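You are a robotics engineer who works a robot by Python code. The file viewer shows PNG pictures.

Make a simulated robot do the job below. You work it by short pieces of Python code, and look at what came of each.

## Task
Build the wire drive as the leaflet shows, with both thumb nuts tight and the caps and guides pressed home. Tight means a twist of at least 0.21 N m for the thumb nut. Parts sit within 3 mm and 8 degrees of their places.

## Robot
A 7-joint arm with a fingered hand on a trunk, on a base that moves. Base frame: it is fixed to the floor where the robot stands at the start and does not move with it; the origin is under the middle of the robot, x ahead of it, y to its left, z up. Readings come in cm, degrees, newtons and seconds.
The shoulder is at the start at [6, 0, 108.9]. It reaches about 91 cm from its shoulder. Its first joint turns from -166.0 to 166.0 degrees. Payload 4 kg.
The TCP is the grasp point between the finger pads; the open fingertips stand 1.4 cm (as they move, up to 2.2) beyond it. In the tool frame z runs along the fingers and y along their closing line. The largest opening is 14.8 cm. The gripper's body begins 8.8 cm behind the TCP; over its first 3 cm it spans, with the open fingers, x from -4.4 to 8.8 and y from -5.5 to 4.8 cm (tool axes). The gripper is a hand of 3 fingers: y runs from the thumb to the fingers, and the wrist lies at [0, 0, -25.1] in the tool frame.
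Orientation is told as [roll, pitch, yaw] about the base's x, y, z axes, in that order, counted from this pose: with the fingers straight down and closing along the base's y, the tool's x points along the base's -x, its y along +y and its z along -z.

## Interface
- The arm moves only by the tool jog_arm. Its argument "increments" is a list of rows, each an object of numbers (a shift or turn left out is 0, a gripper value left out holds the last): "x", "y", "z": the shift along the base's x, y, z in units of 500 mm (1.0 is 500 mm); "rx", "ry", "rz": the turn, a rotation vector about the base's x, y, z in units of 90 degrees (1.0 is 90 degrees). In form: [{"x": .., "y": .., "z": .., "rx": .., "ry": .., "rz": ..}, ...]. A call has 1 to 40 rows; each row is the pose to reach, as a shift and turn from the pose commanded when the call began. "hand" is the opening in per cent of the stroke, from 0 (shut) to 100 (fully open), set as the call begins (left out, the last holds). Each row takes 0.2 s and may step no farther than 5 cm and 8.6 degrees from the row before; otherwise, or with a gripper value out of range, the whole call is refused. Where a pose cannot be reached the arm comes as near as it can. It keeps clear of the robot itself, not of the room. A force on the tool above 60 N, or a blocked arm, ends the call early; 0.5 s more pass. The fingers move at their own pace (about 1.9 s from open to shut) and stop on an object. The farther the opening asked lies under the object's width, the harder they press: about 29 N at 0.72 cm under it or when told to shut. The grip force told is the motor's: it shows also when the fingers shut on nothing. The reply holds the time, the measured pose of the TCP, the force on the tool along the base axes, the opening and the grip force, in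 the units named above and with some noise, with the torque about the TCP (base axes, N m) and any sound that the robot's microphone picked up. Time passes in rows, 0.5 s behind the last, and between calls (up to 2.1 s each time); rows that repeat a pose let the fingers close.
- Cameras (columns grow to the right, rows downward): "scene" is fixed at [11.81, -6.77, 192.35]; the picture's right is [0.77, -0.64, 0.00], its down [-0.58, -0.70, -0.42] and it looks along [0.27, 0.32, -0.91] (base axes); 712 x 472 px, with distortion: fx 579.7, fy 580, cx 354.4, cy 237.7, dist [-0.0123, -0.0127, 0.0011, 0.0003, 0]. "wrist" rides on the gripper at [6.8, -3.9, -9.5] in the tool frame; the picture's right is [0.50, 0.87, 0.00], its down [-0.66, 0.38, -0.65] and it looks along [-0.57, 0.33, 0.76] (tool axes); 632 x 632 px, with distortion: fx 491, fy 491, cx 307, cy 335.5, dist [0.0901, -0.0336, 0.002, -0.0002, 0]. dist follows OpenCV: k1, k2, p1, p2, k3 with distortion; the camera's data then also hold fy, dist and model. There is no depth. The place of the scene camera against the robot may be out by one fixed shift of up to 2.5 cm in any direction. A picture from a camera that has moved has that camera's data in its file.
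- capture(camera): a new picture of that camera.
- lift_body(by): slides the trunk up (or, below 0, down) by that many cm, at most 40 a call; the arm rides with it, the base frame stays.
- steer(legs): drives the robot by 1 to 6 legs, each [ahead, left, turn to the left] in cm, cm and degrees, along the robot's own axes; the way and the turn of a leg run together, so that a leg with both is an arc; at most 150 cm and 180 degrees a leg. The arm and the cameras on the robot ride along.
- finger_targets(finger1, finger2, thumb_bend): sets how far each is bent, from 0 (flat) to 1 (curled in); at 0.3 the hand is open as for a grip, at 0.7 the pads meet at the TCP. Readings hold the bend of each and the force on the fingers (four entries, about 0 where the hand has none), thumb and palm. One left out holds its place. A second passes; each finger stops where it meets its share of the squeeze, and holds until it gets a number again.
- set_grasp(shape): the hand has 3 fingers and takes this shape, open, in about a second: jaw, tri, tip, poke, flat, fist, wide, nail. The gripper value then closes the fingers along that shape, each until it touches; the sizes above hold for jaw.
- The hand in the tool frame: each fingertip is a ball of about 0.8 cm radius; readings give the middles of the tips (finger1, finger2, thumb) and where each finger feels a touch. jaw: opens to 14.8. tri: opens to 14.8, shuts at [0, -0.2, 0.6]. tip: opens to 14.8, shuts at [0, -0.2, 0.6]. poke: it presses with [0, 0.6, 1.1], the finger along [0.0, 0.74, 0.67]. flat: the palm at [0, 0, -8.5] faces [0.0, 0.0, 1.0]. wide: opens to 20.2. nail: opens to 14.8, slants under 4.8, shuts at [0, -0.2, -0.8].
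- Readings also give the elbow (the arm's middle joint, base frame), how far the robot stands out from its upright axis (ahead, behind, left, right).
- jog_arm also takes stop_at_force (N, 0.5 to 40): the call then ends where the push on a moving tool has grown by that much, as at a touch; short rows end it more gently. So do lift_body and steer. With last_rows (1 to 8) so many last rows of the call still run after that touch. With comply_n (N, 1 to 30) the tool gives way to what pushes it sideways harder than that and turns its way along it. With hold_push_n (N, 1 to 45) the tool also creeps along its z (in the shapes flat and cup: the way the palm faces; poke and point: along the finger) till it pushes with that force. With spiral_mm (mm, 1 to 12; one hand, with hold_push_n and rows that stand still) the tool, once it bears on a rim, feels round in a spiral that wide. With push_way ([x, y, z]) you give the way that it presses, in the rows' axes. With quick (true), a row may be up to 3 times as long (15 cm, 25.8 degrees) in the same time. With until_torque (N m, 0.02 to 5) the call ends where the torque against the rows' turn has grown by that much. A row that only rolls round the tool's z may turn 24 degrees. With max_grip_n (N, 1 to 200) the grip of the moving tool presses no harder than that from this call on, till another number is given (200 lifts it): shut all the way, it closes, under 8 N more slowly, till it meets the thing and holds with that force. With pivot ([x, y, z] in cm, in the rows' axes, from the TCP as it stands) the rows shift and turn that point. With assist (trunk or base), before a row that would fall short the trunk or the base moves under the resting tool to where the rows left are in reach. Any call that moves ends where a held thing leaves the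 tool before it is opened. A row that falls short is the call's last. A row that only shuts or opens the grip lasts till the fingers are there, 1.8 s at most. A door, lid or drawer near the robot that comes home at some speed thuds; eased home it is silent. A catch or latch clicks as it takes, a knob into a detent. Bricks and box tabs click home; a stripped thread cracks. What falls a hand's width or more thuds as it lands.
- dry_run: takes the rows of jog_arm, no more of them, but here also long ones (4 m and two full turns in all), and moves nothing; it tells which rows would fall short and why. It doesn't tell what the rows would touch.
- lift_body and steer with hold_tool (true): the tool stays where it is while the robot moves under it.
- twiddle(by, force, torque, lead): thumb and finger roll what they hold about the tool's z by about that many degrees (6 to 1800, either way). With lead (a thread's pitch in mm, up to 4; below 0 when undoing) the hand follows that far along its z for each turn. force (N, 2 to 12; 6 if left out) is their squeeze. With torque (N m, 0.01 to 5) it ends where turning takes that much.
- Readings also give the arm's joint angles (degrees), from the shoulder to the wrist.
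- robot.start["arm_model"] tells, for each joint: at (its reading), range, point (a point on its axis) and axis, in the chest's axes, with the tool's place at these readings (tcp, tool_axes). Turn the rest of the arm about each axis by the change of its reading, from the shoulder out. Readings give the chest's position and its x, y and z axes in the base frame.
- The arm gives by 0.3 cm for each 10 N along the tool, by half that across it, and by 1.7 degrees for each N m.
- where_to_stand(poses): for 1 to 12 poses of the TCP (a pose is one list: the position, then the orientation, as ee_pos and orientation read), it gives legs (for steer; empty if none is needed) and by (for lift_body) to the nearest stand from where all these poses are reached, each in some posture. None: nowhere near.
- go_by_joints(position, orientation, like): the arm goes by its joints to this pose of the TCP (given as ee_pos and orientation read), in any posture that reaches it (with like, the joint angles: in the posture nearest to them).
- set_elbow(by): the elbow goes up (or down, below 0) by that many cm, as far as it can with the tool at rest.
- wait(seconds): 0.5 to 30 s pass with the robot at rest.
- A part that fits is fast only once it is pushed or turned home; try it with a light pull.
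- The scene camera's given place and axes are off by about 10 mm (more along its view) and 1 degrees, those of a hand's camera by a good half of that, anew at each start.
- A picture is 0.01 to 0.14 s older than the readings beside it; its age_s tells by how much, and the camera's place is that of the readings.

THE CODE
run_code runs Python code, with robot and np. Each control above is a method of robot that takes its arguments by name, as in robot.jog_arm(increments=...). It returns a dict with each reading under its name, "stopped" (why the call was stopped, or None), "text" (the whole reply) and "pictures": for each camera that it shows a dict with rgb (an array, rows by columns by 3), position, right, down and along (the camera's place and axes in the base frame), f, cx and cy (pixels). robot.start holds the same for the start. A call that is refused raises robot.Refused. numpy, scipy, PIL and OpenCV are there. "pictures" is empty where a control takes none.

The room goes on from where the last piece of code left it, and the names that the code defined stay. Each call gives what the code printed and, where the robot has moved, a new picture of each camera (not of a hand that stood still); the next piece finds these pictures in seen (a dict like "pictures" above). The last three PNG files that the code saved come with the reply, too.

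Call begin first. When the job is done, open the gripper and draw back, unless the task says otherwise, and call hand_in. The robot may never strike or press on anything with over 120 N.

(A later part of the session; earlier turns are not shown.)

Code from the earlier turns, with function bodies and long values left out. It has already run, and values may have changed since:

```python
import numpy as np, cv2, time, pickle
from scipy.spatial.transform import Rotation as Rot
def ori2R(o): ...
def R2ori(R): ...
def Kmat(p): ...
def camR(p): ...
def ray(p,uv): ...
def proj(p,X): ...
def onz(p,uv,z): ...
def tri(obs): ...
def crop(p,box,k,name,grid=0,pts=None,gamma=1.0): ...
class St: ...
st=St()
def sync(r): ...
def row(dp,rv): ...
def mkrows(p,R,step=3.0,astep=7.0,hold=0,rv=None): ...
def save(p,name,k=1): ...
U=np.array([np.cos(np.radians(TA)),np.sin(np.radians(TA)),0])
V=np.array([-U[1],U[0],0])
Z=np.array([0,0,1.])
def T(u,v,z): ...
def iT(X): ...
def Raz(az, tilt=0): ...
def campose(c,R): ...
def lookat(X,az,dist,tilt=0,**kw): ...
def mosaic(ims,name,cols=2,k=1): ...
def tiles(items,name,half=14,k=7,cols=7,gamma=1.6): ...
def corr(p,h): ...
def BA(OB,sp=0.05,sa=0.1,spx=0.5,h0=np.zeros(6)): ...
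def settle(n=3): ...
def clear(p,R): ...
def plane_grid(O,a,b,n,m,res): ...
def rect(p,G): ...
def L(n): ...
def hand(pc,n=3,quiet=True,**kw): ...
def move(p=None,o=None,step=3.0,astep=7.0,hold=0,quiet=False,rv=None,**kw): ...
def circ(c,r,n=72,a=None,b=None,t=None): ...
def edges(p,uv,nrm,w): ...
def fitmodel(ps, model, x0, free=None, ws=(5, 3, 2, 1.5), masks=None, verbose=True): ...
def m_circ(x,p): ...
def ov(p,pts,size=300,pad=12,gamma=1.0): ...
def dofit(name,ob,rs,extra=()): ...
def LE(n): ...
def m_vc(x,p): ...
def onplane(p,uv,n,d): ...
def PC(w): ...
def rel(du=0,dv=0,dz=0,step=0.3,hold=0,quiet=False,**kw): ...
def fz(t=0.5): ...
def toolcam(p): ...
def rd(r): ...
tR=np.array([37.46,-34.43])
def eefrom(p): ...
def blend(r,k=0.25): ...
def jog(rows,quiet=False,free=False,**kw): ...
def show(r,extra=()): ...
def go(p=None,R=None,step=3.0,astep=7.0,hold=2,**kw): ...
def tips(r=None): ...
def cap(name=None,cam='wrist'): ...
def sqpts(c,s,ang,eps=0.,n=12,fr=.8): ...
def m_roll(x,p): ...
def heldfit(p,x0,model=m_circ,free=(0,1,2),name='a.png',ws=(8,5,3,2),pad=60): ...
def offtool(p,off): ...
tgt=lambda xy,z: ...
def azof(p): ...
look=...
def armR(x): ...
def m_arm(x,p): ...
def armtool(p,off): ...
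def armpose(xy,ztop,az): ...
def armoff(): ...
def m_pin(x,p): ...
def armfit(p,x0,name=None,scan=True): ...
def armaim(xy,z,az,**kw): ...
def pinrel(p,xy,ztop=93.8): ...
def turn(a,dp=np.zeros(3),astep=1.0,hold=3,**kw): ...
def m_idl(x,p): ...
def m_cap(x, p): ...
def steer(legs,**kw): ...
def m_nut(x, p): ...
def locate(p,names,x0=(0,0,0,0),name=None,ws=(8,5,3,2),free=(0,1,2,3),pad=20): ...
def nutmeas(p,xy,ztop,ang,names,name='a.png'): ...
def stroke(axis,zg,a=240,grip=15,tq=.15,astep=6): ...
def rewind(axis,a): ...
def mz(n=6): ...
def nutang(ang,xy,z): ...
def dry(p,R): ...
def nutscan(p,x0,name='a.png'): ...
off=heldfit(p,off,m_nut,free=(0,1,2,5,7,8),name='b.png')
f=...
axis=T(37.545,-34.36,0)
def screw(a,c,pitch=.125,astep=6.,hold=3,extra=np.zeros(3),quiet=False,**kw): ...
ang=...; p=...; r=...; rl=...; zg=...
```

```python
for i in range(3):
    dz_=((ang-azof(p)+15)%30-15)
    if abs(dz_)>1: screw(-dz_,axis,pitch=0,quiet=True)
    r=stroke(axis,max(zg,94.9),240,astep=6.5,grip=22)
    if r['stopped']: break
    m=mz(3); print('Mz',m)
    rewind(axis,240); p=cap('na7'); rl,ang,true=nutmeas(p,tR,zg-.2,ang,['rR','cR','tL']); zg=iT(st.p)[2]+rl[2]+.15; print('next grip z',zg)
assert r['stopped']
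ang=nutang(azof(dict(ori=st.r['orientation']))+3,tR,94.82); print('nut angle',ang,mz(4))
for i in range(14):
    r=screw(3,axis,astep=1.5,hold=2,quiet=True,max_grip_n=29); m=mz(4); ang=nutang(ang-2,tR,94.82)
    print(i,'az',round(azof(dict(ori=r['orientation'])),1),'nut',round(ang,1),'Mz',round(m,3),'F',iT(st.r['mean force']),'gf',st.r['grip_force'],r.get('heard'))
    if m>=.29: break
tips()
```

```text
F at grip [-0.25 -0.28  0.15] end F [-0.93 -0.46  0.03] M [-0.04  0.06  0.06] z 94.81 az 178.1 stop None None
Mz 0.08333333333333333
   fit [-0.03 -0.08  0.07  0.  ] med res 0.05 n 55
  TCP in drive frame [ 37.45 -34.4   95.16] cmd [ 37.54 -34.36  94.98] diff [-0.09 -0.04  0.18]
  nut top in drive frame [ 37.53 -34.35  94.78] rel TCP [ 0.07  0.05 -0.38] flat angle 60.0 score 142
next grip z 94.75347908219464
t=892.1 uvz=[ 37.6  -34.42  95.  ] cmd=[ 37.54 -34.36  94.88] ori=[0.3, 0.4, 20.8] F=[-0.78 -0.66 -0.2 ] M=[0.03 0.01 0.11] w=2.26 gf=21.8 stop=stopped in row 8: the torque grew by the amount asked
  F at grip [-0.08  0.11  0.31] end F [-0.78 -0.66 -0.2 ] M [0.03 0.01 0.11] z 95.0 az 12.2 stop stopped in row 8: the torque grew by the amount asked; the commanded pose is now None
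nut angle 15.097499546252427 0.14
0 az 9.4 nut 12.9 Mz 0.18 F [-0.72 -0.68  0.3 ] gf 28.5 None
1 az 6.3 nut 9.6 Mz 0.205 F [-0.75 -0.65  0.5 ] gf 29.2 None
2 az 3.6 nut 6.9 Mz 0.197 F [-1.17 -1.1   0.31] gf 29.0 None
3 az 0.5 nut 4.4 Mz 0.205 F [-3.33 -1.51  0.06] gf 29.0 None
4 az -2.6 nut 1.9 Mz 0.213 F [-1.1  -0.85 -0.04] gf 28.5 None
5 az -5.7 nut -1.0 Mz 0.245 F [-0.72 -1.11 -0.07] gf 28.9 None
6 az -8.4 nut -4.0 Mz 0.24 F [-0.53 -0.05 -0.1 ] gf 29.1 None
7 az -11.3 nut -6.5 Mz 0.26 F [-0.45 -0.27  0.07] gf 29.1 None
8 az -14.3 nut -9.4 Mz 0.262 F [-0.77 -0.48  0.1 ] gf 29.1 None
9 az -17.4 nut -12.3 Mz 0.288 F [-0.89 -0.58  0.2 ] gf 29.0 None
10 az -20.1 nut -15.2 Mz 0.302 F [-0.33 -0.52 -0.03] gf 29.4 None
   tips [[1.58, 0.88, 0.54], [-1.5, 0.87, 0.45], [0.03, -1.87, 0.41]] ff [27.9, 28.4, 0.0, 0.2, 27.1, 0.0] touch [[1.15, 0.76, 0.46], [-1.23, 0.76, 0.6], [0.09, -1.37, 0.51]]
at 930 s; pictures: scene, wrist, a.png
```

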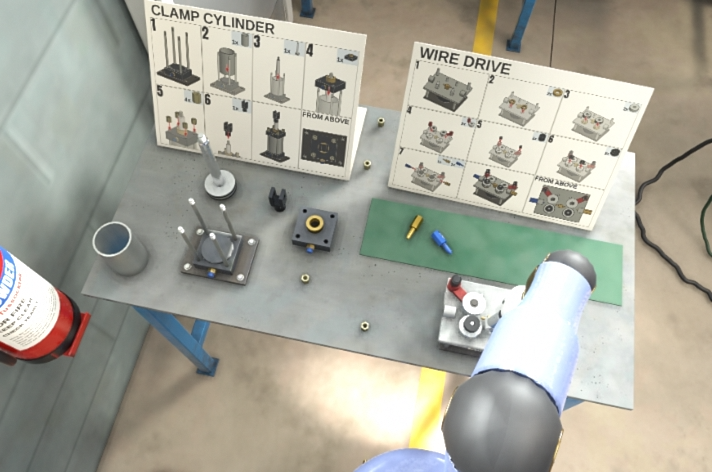

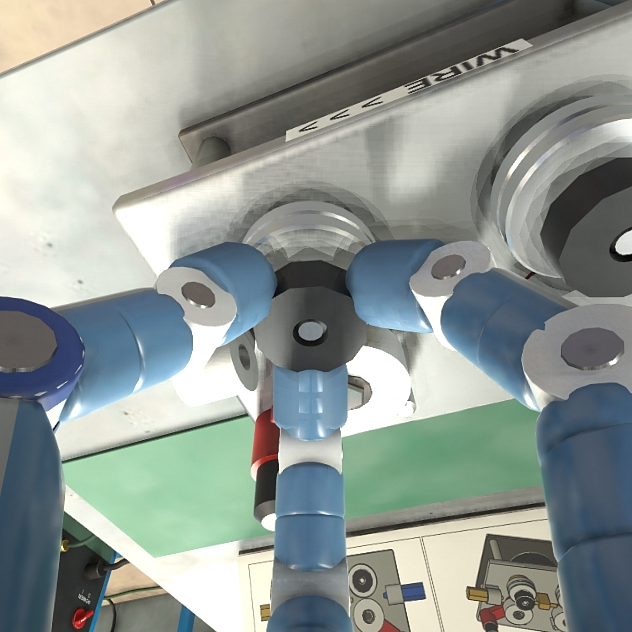

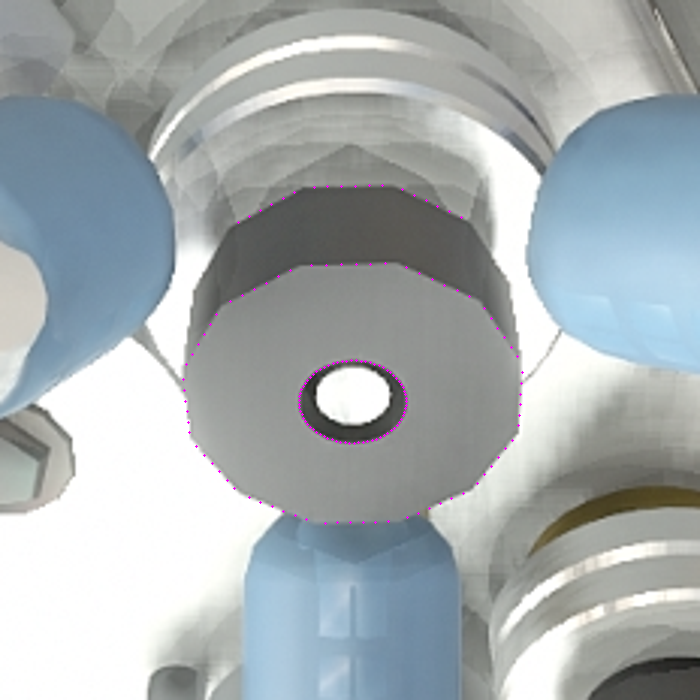

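```python
hand(PC(3.4),n=3); print('zero',mz(3),'nut angle after release',nutang(ang,tR,94.8))
rel(dz=9,step=.8,quiet=True)
go(T(46,-24,104),Raz(0),hand=100,quiet=True,hold=0)
ims=[look(T(56.3,-17.5,86),0,20,-12,'g1'),look(T(56.3,-17.5,86),-75,20,0,'g2'),look(T(56.3,-17.5,86),60,21,0,'g3')]
for q,n in zip(ims,'abc'): crop(q,(140,170,480,480),4.5,n+'.png',grid=10)
```

```text
zero 0.013333333333333334 nut angle after release -14.589882600027067
at 949 s; pictures: scene, wrist, a.png, b.png, c.png
```

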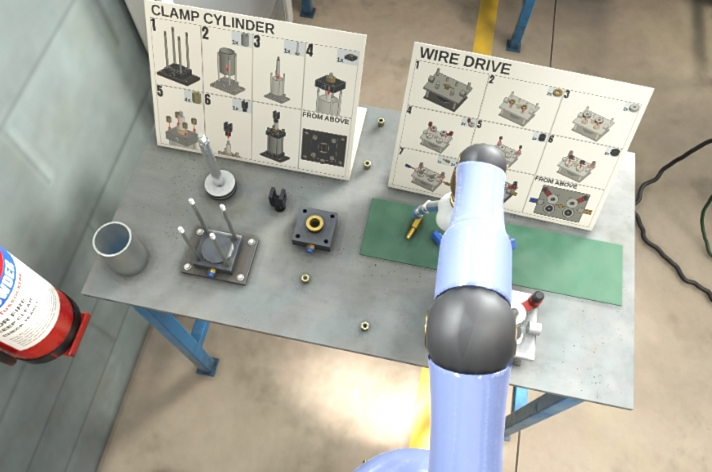

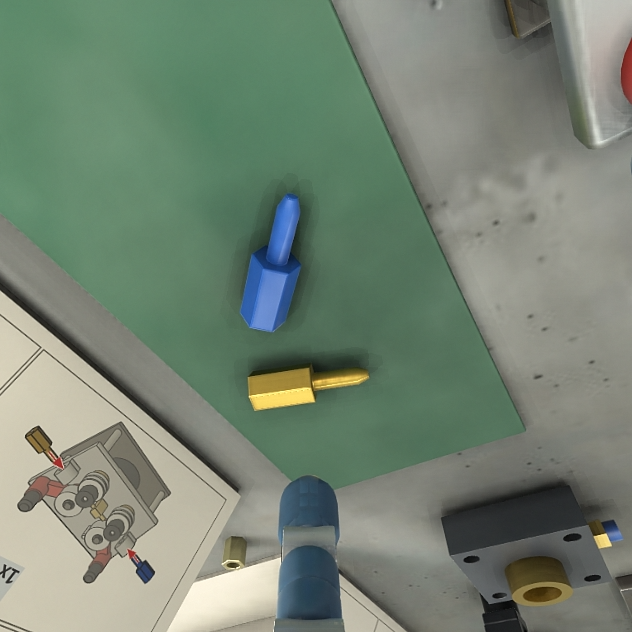

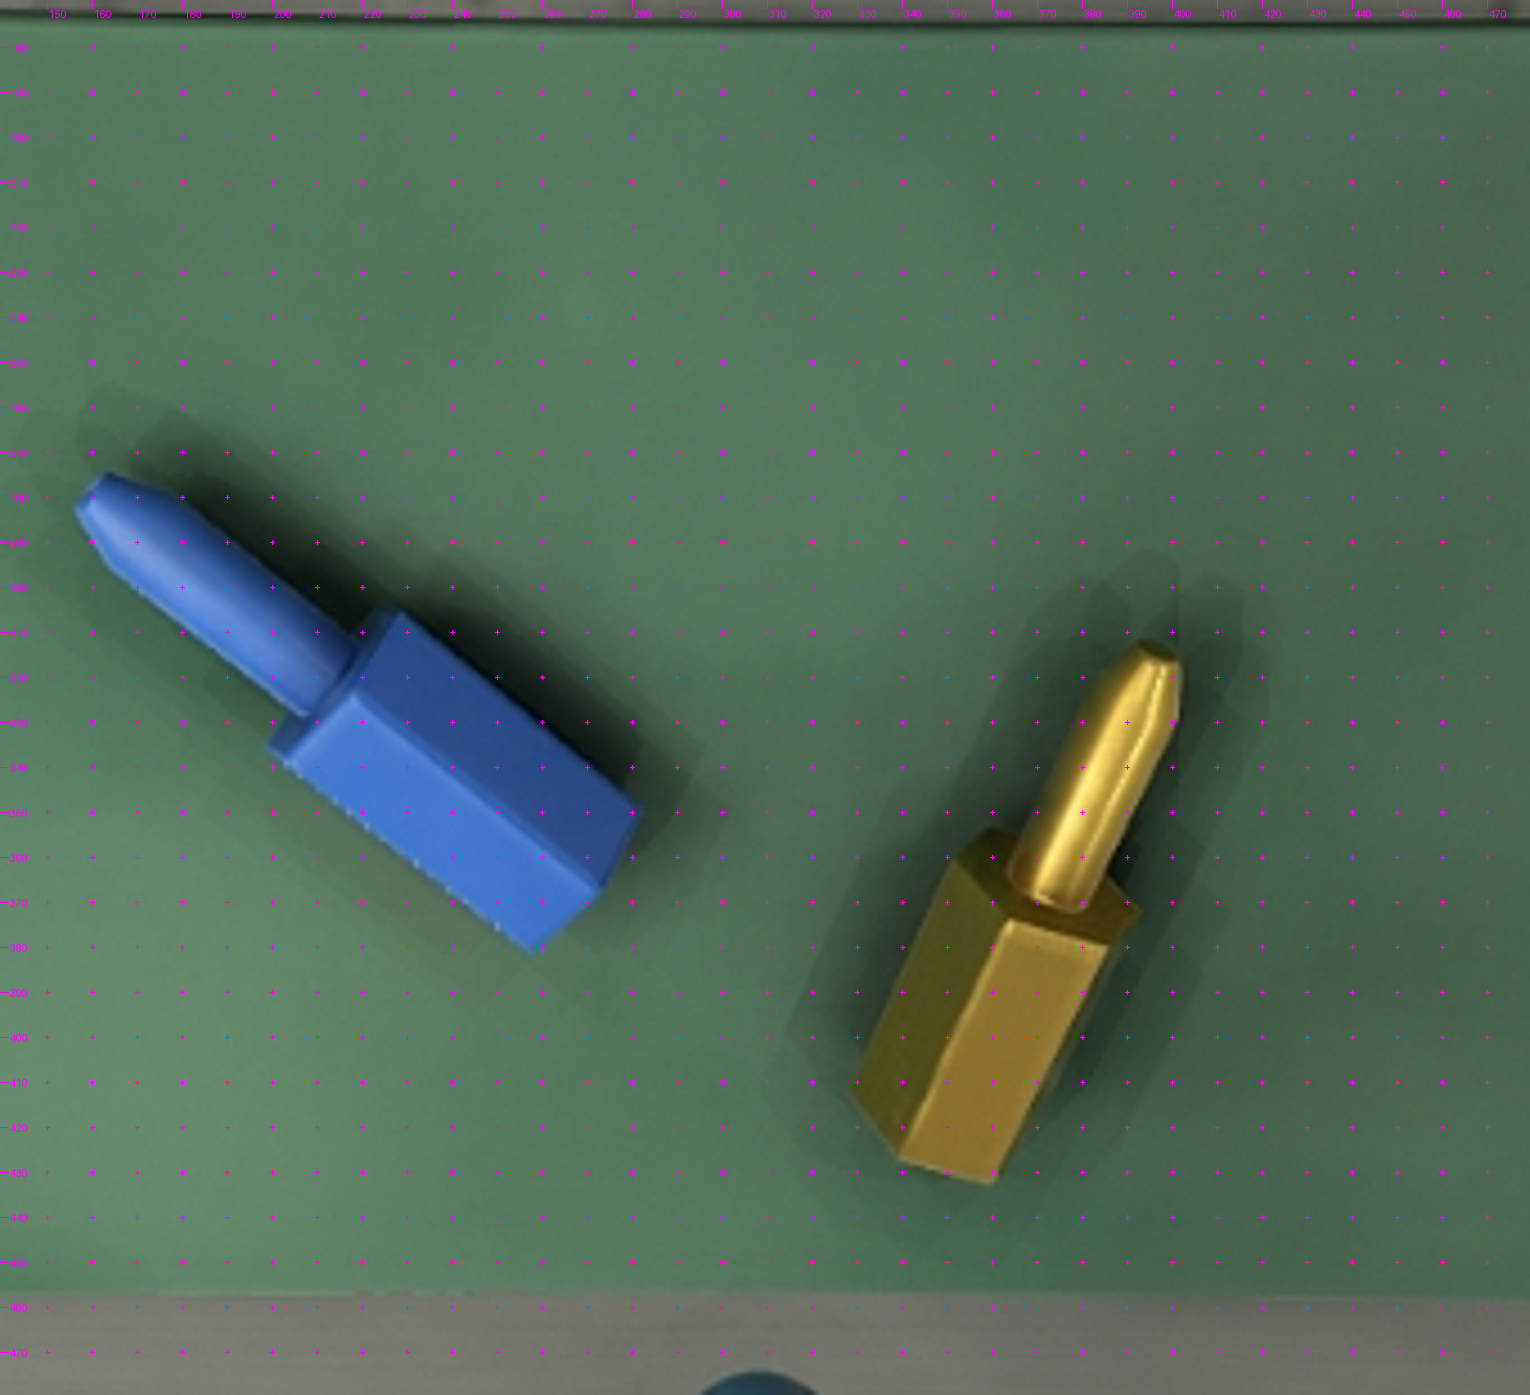

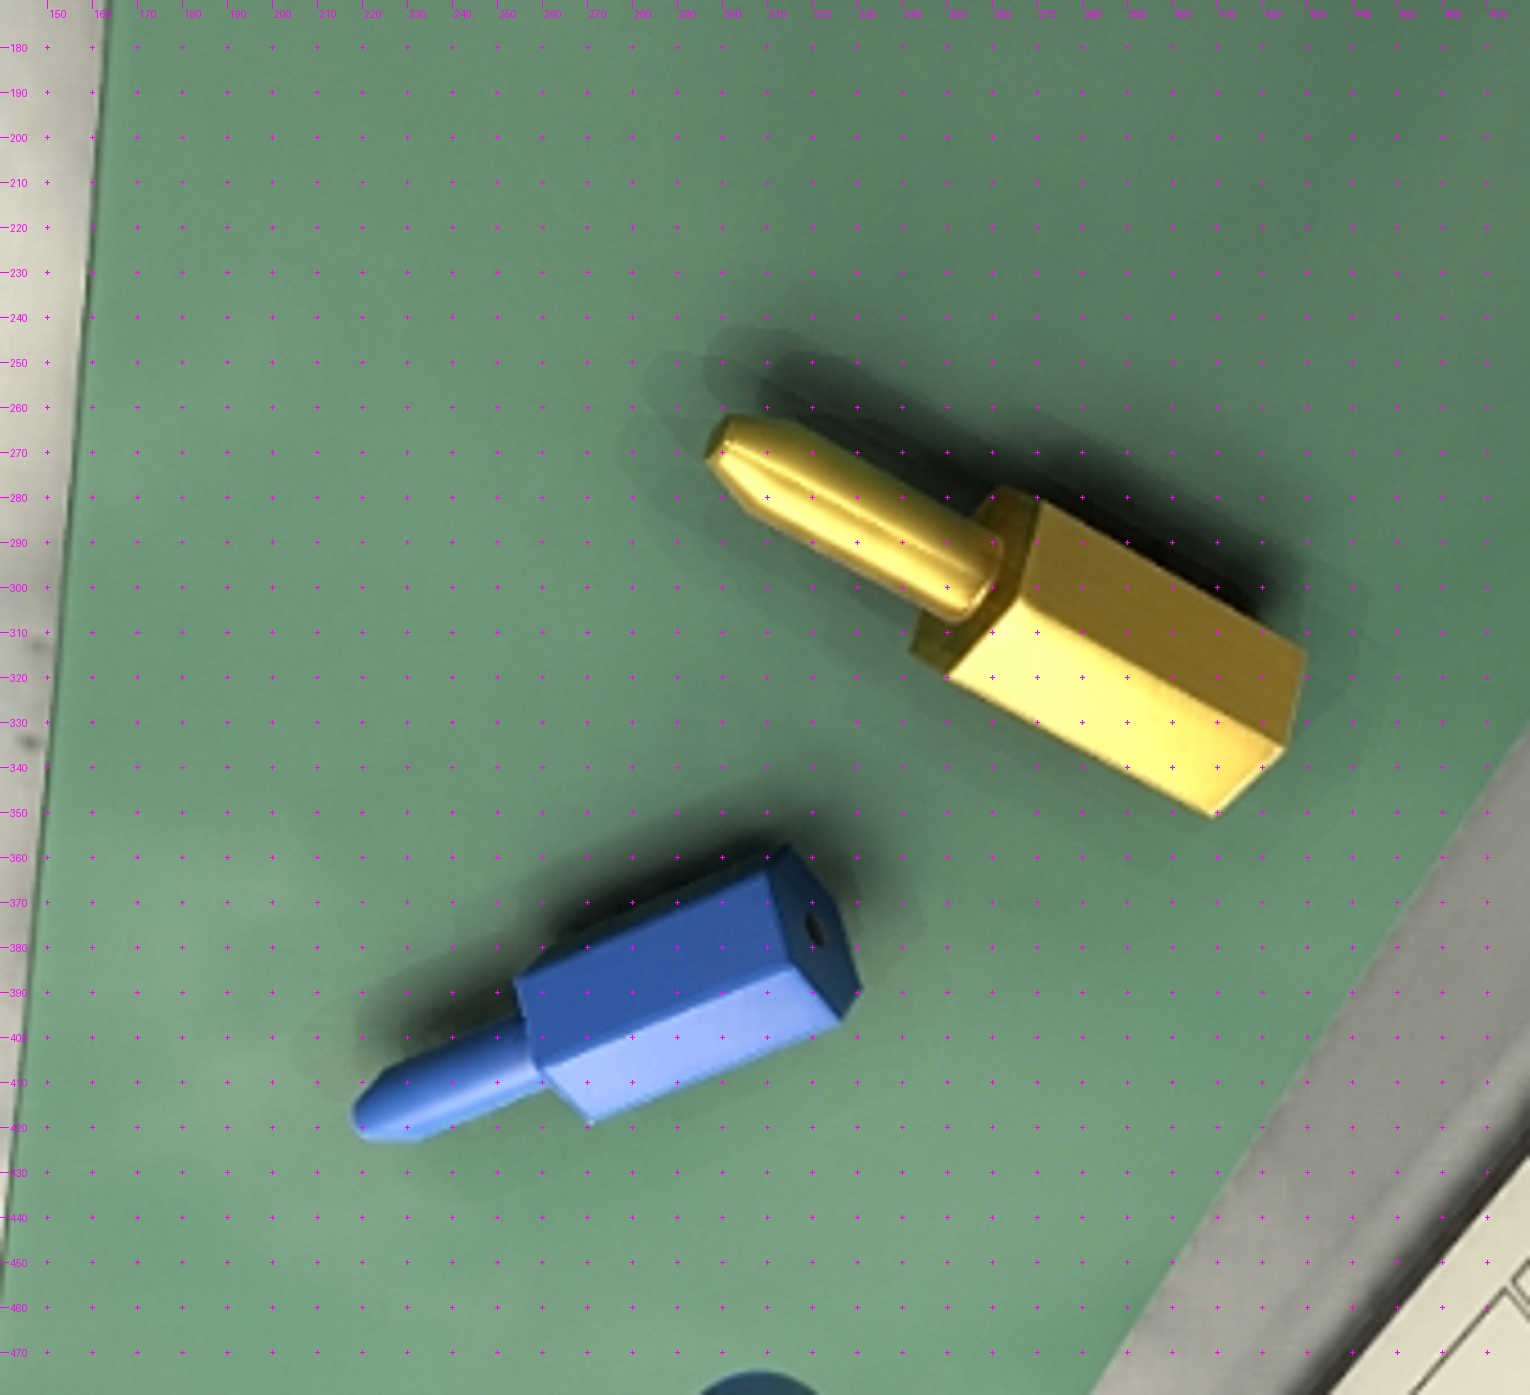

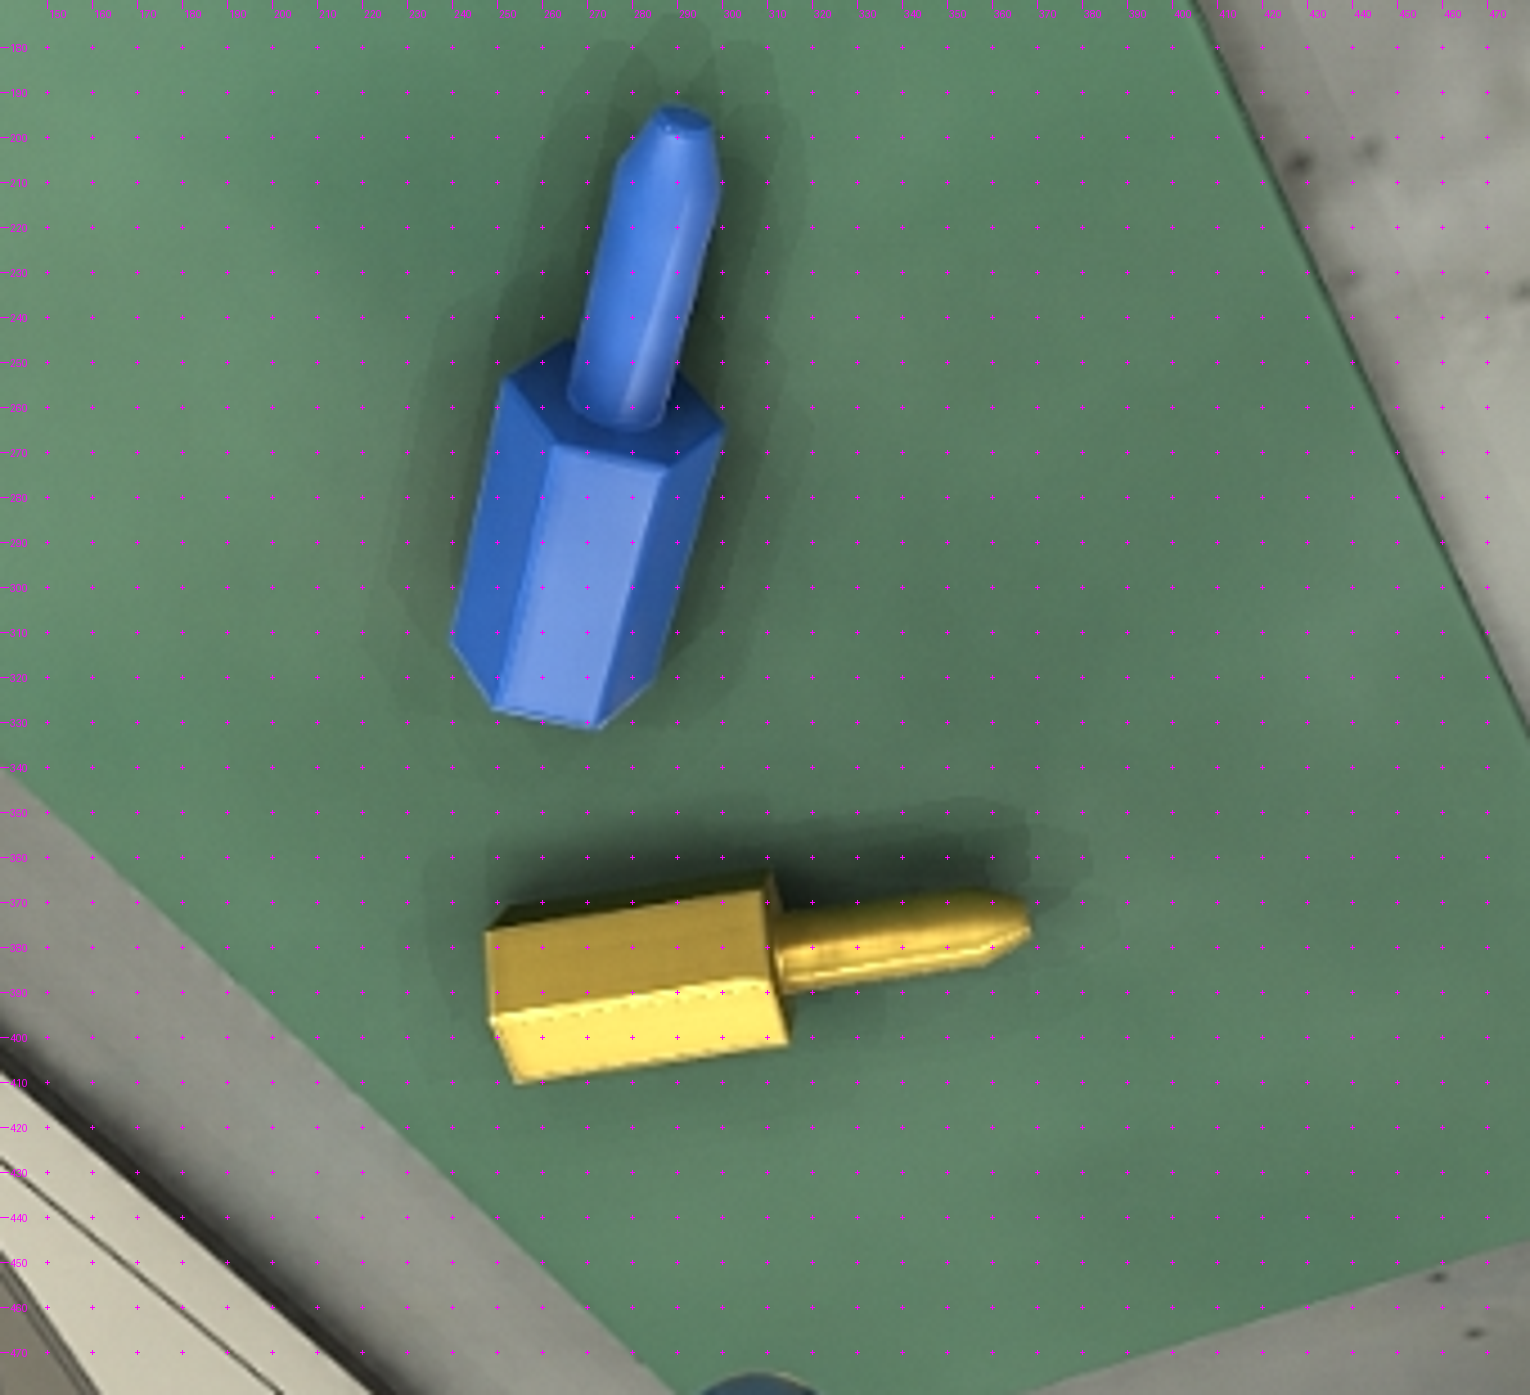

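```python
lib7=r'''
def gR(x):
    a=np.radians(x[3]); d=U*np.cos(a)+V*np.sin(a); l=np.cross(Z,d)
    R1=Rot.from_rotvec(l*x[4],degrees=True).as_matrix(); d=R1@d; n=R1@Z
    R2=Rot.from_rotvec(d*x[5],degrees=True).as_matrix(); return d,R2@l,R2@n
_vis={}
def guide_model(x0,p):
    # visibility fixed at x0.  x: shoulder centre(3), az, pitch(+ = tip down), roll, R, L, r, Ls
    d,l,n=gR(x0); c=T(*x0[:3]); cam=np.array(p['position']); front=[]
    for k in range(6):
        t=np.radians(30+60*k); nn=l*np.cos(t)+n*np.sin(t); front.append((cam-(c-d*1.5+nn*.8))@nn>0.8)
    fs=(cam-c)@d>1.0; fb=(cam-(c-3*d))@(-d)>1.0
    def m(x,p_):
        d,l,n=gR(x); c=T(*x[:3]); Rr,Lh,r,Ls=x[6:10]; segs=[]
        vx=[l*Rr*np.cos(np.radians(60*k))+n*Rr*np.sin(np.radians(60*k)) for k in range(7)]
        for k in range(6):
            if front[k] or front[k-1]: segs.append((c+vx[k],c+vx[k]-d*Lh,16))
            if front[k]: segs.append((c+vx[k],c+vx[k+1],6))
            if front[k] or fb: segs.append((c+vx[k]-d*Lh,c+vx[k+1]-d*Lh,6))
        w=cam-c; s=np.cross(d,w); s/=np.linalg.norm(s); w=np.cross(s,d); t0=.1 if (cam-c)@d>0 else min(1.4,.1+.6*abs((cam-c)@d)/abs((cam-c)@w))
        for sg in (1,-1):
            segs.append((c+sg*s*r+d*t0,c+sg*s*r+d*(Ls-.5),16)); segs.append((c+sg*s*r+d*(Ls-.5),c+sg*s*.2+d*Ls,4))
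        A=[];B=[]
        for a,b,k in segs:
            t=np.linspace(.12,.88,k)[:,None]; A.append(a+(b-a)*t); B.append(a+(b-a)*(t+.01))
        tt=np.linspace(-.9,.9,6)+(np.pi if (cam-c-d*Ls)@d>0 else 0)
        A.append(circ(c+d*Ls,.2,a=w,b=s,t=tt)); B.append(circ(c+d*Ls,.2,a=w,b=s,t=tt+.01))
        return np.vstack(A),np.vstack(B)
    return m
def guidefit(ps,x0,free=range(6),ws=(8,5,3,2),verbose=True):
    x=np.array(x0,float)
    for w in ws:
        ms={id(p):guide_model(x,p) for p in ps}
        x=fitmodel(ps,lambda x_,p:ms[id(p)](x_,p),x,free=free,ws=(w,),verbose=verbose and w==ws[-1])
    return x
def guidescore(p,x):
    A,B=guide_model(x,p)(x,p); uv=proj(p,A); t=proj(p,B)-uv; t/=np.linalg.norm(t,axis=1)[:,None]; n=np.stack([t[:,1],-t[:,0]],-1)
    ed,ok=edges(p,uv,n,2); return int(np.sum(ok&(np.linalg.norm(ed-uv,axis=1)<.6)))
def gov(p,x,size=700,pad=30): return ov(p,guide_model(x,p)(x,p)[0],size,pad)
'''
open('lib7.py','w').write(lib7); exec(lib7)
g1,g2,g3=ims; G={}; out=[]
for nm,tip,sh in [('blue',[(g1,(160,279)),(g3,(291.5,196))],[(g1,(213,322)),(g3,(276.5,258.5))]),('brass',[(g1,(396.7,314.3)),(g2,(299,266.5)),(g3,(368,373))],[(g1,(372,366)),(g2,(355,298))])]:
    a=iT(tri(tip)[0]); b=iT(tri(sh)[0]); print(nm,a,b,np.linalg.norm(a-b))
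    x=guidefit(ims,[*b,np.degrees(np.arctan2(a[1]-b[1],a[0]-b[0])),0,0,.92,3,.4,2.5],free=range(10)); G[nm]=x
    out+=[gov(q,x,450) for q in ims]
mosaic(out,'a.png',3)
```

```text
blue [ 53.56 -23.02  86.09] [ 55.28 -21.26  86.13] 2.463564508740183
   fit [  55.31  -21.21   86.14 -134.5    -0.35    0.56    0.88    2.85    0.38    2.46] med res 0.6 n 427
brass [ 55.04 -14.18  86.01] [ 57.46 -14.99  85.97] 2.553477472722138
   fit [ 57.37 -14.95  86.09 161.99  -4.05  -1.46   0.92   2.93   0.18   2.28] med res 0.42 n 407
at 949 s; pictures: a.png
```

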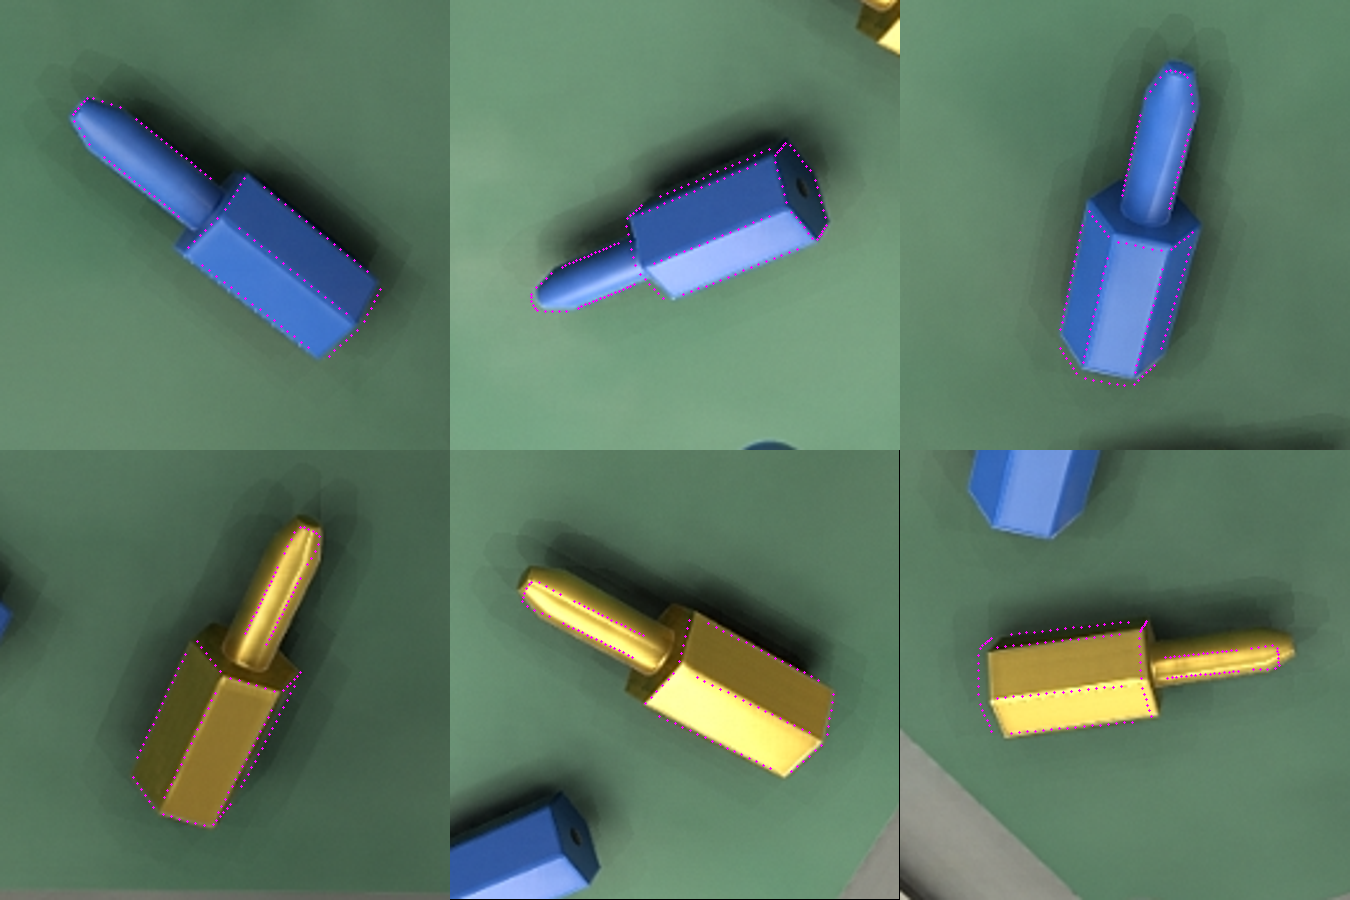

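```python
GD=[.924,2.8,.4,2.5]
for nm,x0 in (('blue',[55.3,-21.25,86.05,-134.5,0,0]),('brass',[57.46,-14.99,86.05,161.5,0,0])):
    xs=[guidefit([q],[*x0,*GD],free=(0,1,3),ws=(4,3,2)) for q in ims]; G[nm]=np.mean(xs,0); print(nm,G[nm])
def gcentre(x,s=1.62):
    d,l,n=gR(x); return T(*x[:3])-d*s
x=G['blue']; c=gcentre(x); azb=x[3]+180
go(np.array([c[0],c[1],97]),Raz(azb),hand=PC(3.3),quiet=True,hold=4)
go(np.array([c[0],c[1],89.3]),Raz(azb),step=1,hold=4)
p=cap('gb1'); y=guidefit([p],x,free=(0,1,2,3),ws=(5,3,2)); print(guidescore(p,y),iT(gcentre(y)-p['ee'])); gov(p,y,800).save('a.png')
```

```text
fit [  55.38  -21.26   86.05 -134.44    0.      0.      0.92    2.8     0.4     2.5 ] med res 0.21 n 118
   fit [  55.38  -21.22   86.05 -134.32    0.      0.      0.92    2.8     0.4     2.5 ] med res 0.31 n 164
   fit [  55.22  -21.25   86.05 -134.26    0.      0.      0.92    2.8     0.4     2.5 ] med res 0.14 n 146
blue [  55.33  -21.24   86.05 -134.34    0.      0.      0.92    2.8     0.4     2.5 ]
   fit [ 57.43 -14.99  86.05 161.32   0.     0.     0.92   2.8    0.4    2.5 ] med res 0.21 n 146
   fit [ 57.45 -14.93  86.05 161.7    0.     0.     0.92   2.8    0.4    2.5 ] med res 0.1 n 118
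   fit [ 57.28 -14.99  86.05 161.57   0.     0.     0.92   2.8    0.4    2.5 ] med res 0.25 n 146
brass [ 57.39 -14.97  86.05 161.53   0.     0.     0.92   2.8    0.4    2.5 ]
t=953.2 uvz=[ 56.55 -20.11  89.32] cmd=[ 56.48 -20.09  89.3 ] ori=[-0.1, 0.1, 54.5] Fm=[ 0.13  0.05 -0.35] M=[0.03 0.02 0.  ] w=3.22 gf=0.2 stop=None
   fit [  55.38  -21.24   86.07 -134.29    0.      0.      0.92    2.8     0.4     2.5 ] med res 0.18 n 143
114 [ 0.02  0.05 -3.32]
at 953 s; pictures: scene, wrist, a.png
```

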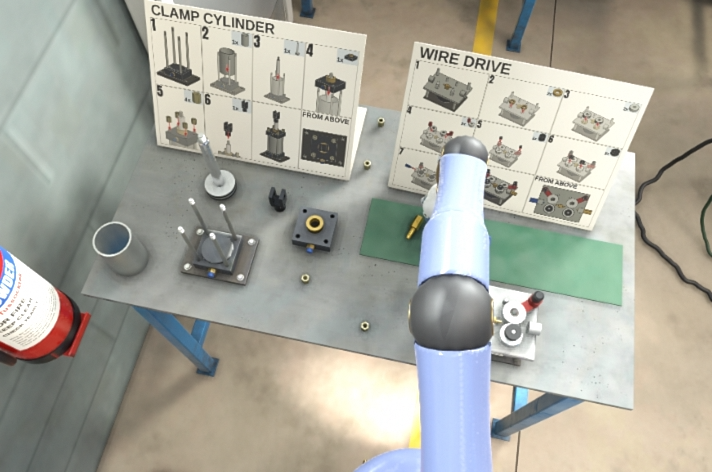

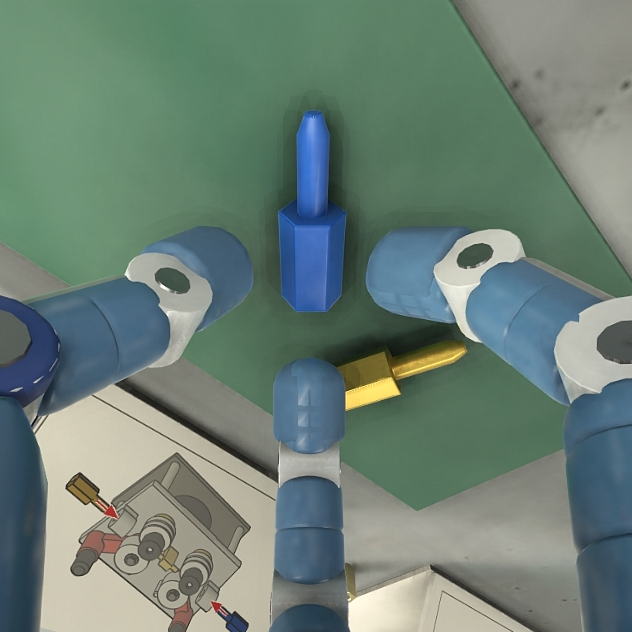

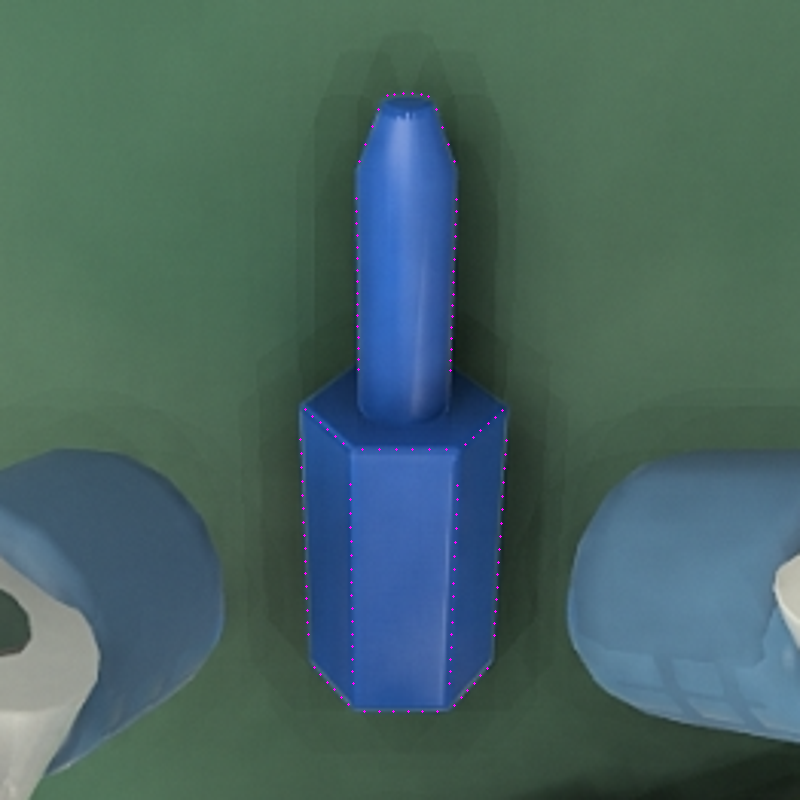

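```python
rel(.02,.05,-2.2,step=.3,hold=1,stop_at_force=2.5,hand=PC(2.9))
r=rel(dz=-.6,step=.05,stop_at_force=2.5); tips()
r=hand(PC(2.9),n=8,hold_push_n=8,quiet=False); tips()
r=hand(0,n=8,max_grip_n=6,hold_push_n=8,quiet=False); tips()
p=cap('gb2'); y=guidefit([p],y,ws=(5,3,2)); print(guidescore(p,y),y[:3]-iT(p['ee'])); a=gov(p,y,600)
r=rel(dz=.9,step=.1,hold=3); tips()
p=cap('gb3'); y[2]+=.6; y=guidefit([p],y,ws=(10,5,3,2)); print(guidescore(p,y),y[:3]-iT(p['ee'])); mosaic([a,gov(p,y,600)],'a.png')
```

```text
t=955.3 uvz=[ 56.49 -20.15  87.  ] cmd=[ 56.5  -20.04  87.1 ] ori=[-0.1, 0.1, 54.5] F=[ 0.73 -0.84 -0.5 ] M=[0.02 0.01 0.01] w=2.97 gf=0.0 stop=None
t=957.6 uvz=[ 56.53 -20.15  86.86] cmd=[ 56.5  -20.04  86.86] ori=[-0.2, 0.1, 54.5] F=[-0.69 -0.86 -0.1 ] M=[-0.01 -0.02 -0.01] w=2.97 gf=0.0 stop=stopped in row 9: the force on the tool changed by as much as was asked
   tips [[2.03, 1.14, 0.54], [-1.87, 1.13, 0.63], [0.08, -2.19, 0.65]] ff [0.0, 0.2, 0.1, 0.0, 0.6, 0.0] touch [None, None, [0.06, -2.4, 1.47]]
t=959.4 uvz=[ 56.53 -20.12  86.88] cmd=[ 56.5  -20.04  86.64] ori=[-0.1, 0.0, 54.5] Fm=[-0.58  0.14  7.75] M=[-0.01  0.05 -0.02] w=2.83 gf=0.1 stop=None
   tips [[1.89, 1.11, 0.65], [-1.87, 1.13, 0.63], [0.08, -2.19, 0.65]] ff [4.5, 2.2, 0.1, 0.0, 1.8, 0.0] touch [[1.86, 1.1, 1.51], [-1.62, 1.26, 1.54], [-0.01, -2.43, 1.54]]
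t=961.2 uvz=[ 56.47 -20.17  86.83] cmd=[ 56.5  -20.04  86.59] ori=[-0.2, 0.1, 54.5] Fm=[-2.19  0.34  7.68] M=[-0.03  0.02 -0.02] w=1.81 gf=6.0 stop=None
   tips [[1.62, 1.04, 0.61], [-1.46, 0.83, 0.53], [-0.04, -1.48, 0.6]] ff [8.1, 5.3, 0.0, 0.0, 6.9, 0.0] touch [[1.52, 0.72, 1.02], [-0.87, 0.59, 0.72], [0.17, -1.18, 0.94]]
   fit [  56.35  -20.12   84.08 -141.06   30.72  -15.77    0.92    2.8     0.4     2.5 ] med res 0.17 n 55
39 [ 0.07 -0.03 -2.7 ]
t=963.9 uvz=[ 56.53 -20.09  87.17] cmd=[ 56.5  -20.04  87.49] ori=[-0.1, 0.1, 54.5] Fm=[0.21 0.28 0.03] M=[ 0.01  0.01 -0.02] w=1.81 gf=4.6 stop=None
   tips [[1.72, 0.9, 0.59], [-1.46, 0.83, 0.53], [-0.04, -1.62, 0.59]] ff [3.9, 2.6, 0.0, 0.1, 3.9, 0.0] touch [[1.37, 0.35, 0.67], [-0.75, 0.5, 0.59], [0.32, -1.12, 0.76]]
   fit [  55.27  -21.13   85.99 -136.2    12.31   -5.51    0.92    2.8     0.4     2.5 ] med res 0.36 n 120
70 [-1.12 -0.94 -1.22]
at 964 s; pictures: scene, wrist, a.png
```

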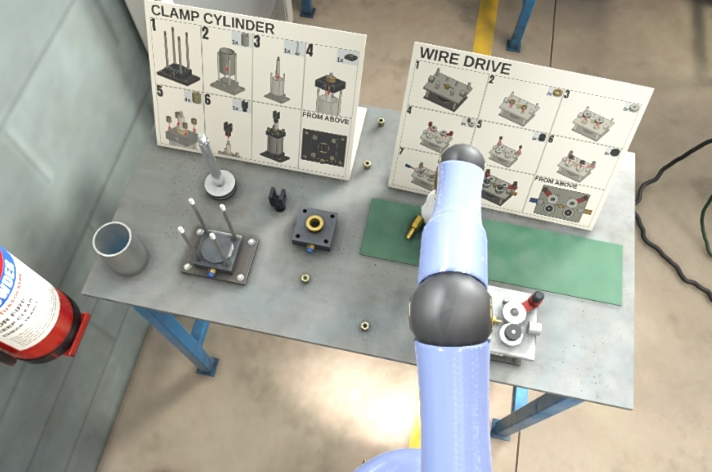

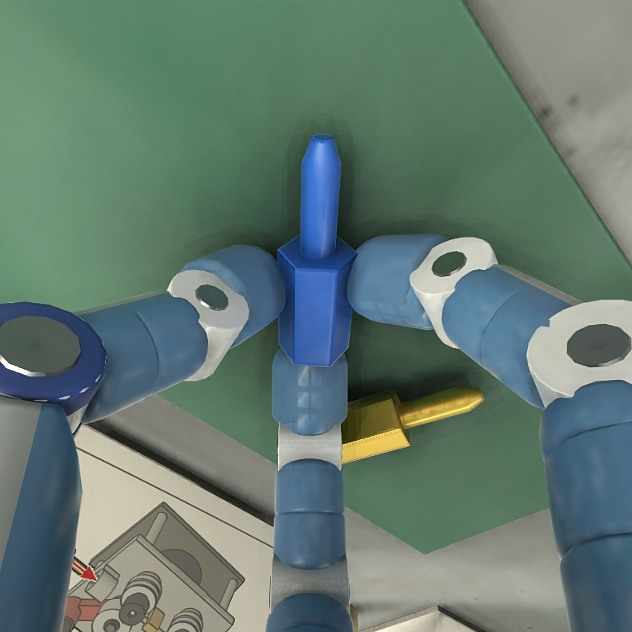

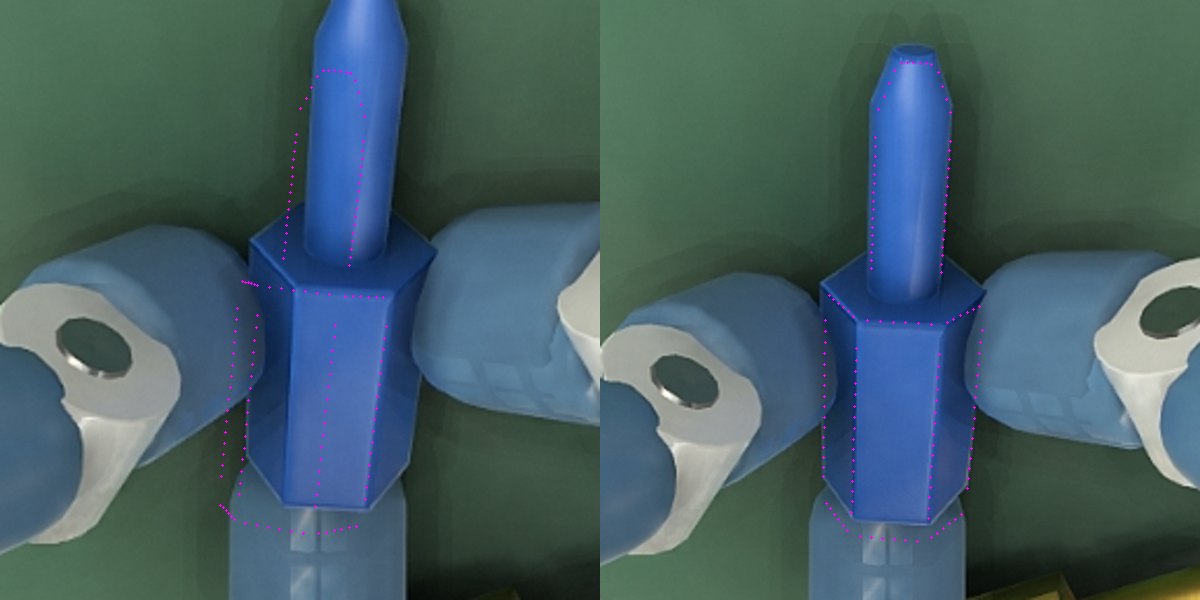

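```python
def guidemulti(p,xrel,n=24,sd=(.15,.15,.15,2,3,3),seed=0,ws=(6,4,2.5,1.5)):
    rng=np.random.default_rng(seed); e=iT(p['ee']); res=[]
    for i in range(n):
        x=np.array(xrel,float); x[:3]+=e
        if i: x[:6]+=rng.normal(size=6)*np.array(sd)
        try: x=guidefit([p],x,ws=ws,verbose=False); res.append((guidescore(p,x),x))
        except Exception as ex: pass
    res.sort(key=lambda t:-t[0])
    for s_,x in res[:3]: print('   ',s_,x[:3]-e,x[3:6])
    x=res[0][1].copy(); I=gov(p,x,800); x[:3]-=e; return x,I
r=rel(dz=1.2,step=.2,hold=4); tips()
p=cap('gb4'); d=gR(G['blue'])[0]
off,I=guidemulti(p,[*iT(d*1.75)[:2],-.75,-135.5,0,0,*GD]); mosaic([I,crop(p,(240,115,400,385),4,None,grid=10)],'a.png')
```

```text
t=966.2 uvz=[ 56.56 -20.08  88.54] cmd=[ 56.5  -20.04  88.69] ori=[-0.1, 0.1, 54.5] Fm=[ 0.05 -0.03 -0.16] M=[ 0.01  0.01 -0.04] w=1.79 gf=4.2 stop=None
   tips [[1.72, 0.9, 0.59], [-1.42, 0.74, 0.6], [-0.04, -1.62, 0.59]] ff [3.6, 2.4, 0.1, 0.0, 3.9, 0.1] touch [[1.44, 0.4, 0.75], [-0.75, 0.49, 0.58], [0.33, -1.02, 0.84]]
    110 [-1.37 -1.24 -0.78] [-136.02    0.8    -2.94]
    109 [-1.38 -1.24 -0.77] [-136.02    0.81   -2.93]
    109 [-1.38 -1.24 -0.77] [-136.02    0.78   -2.92]
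at 966 s; pictures: scene, wrist, a.png
```

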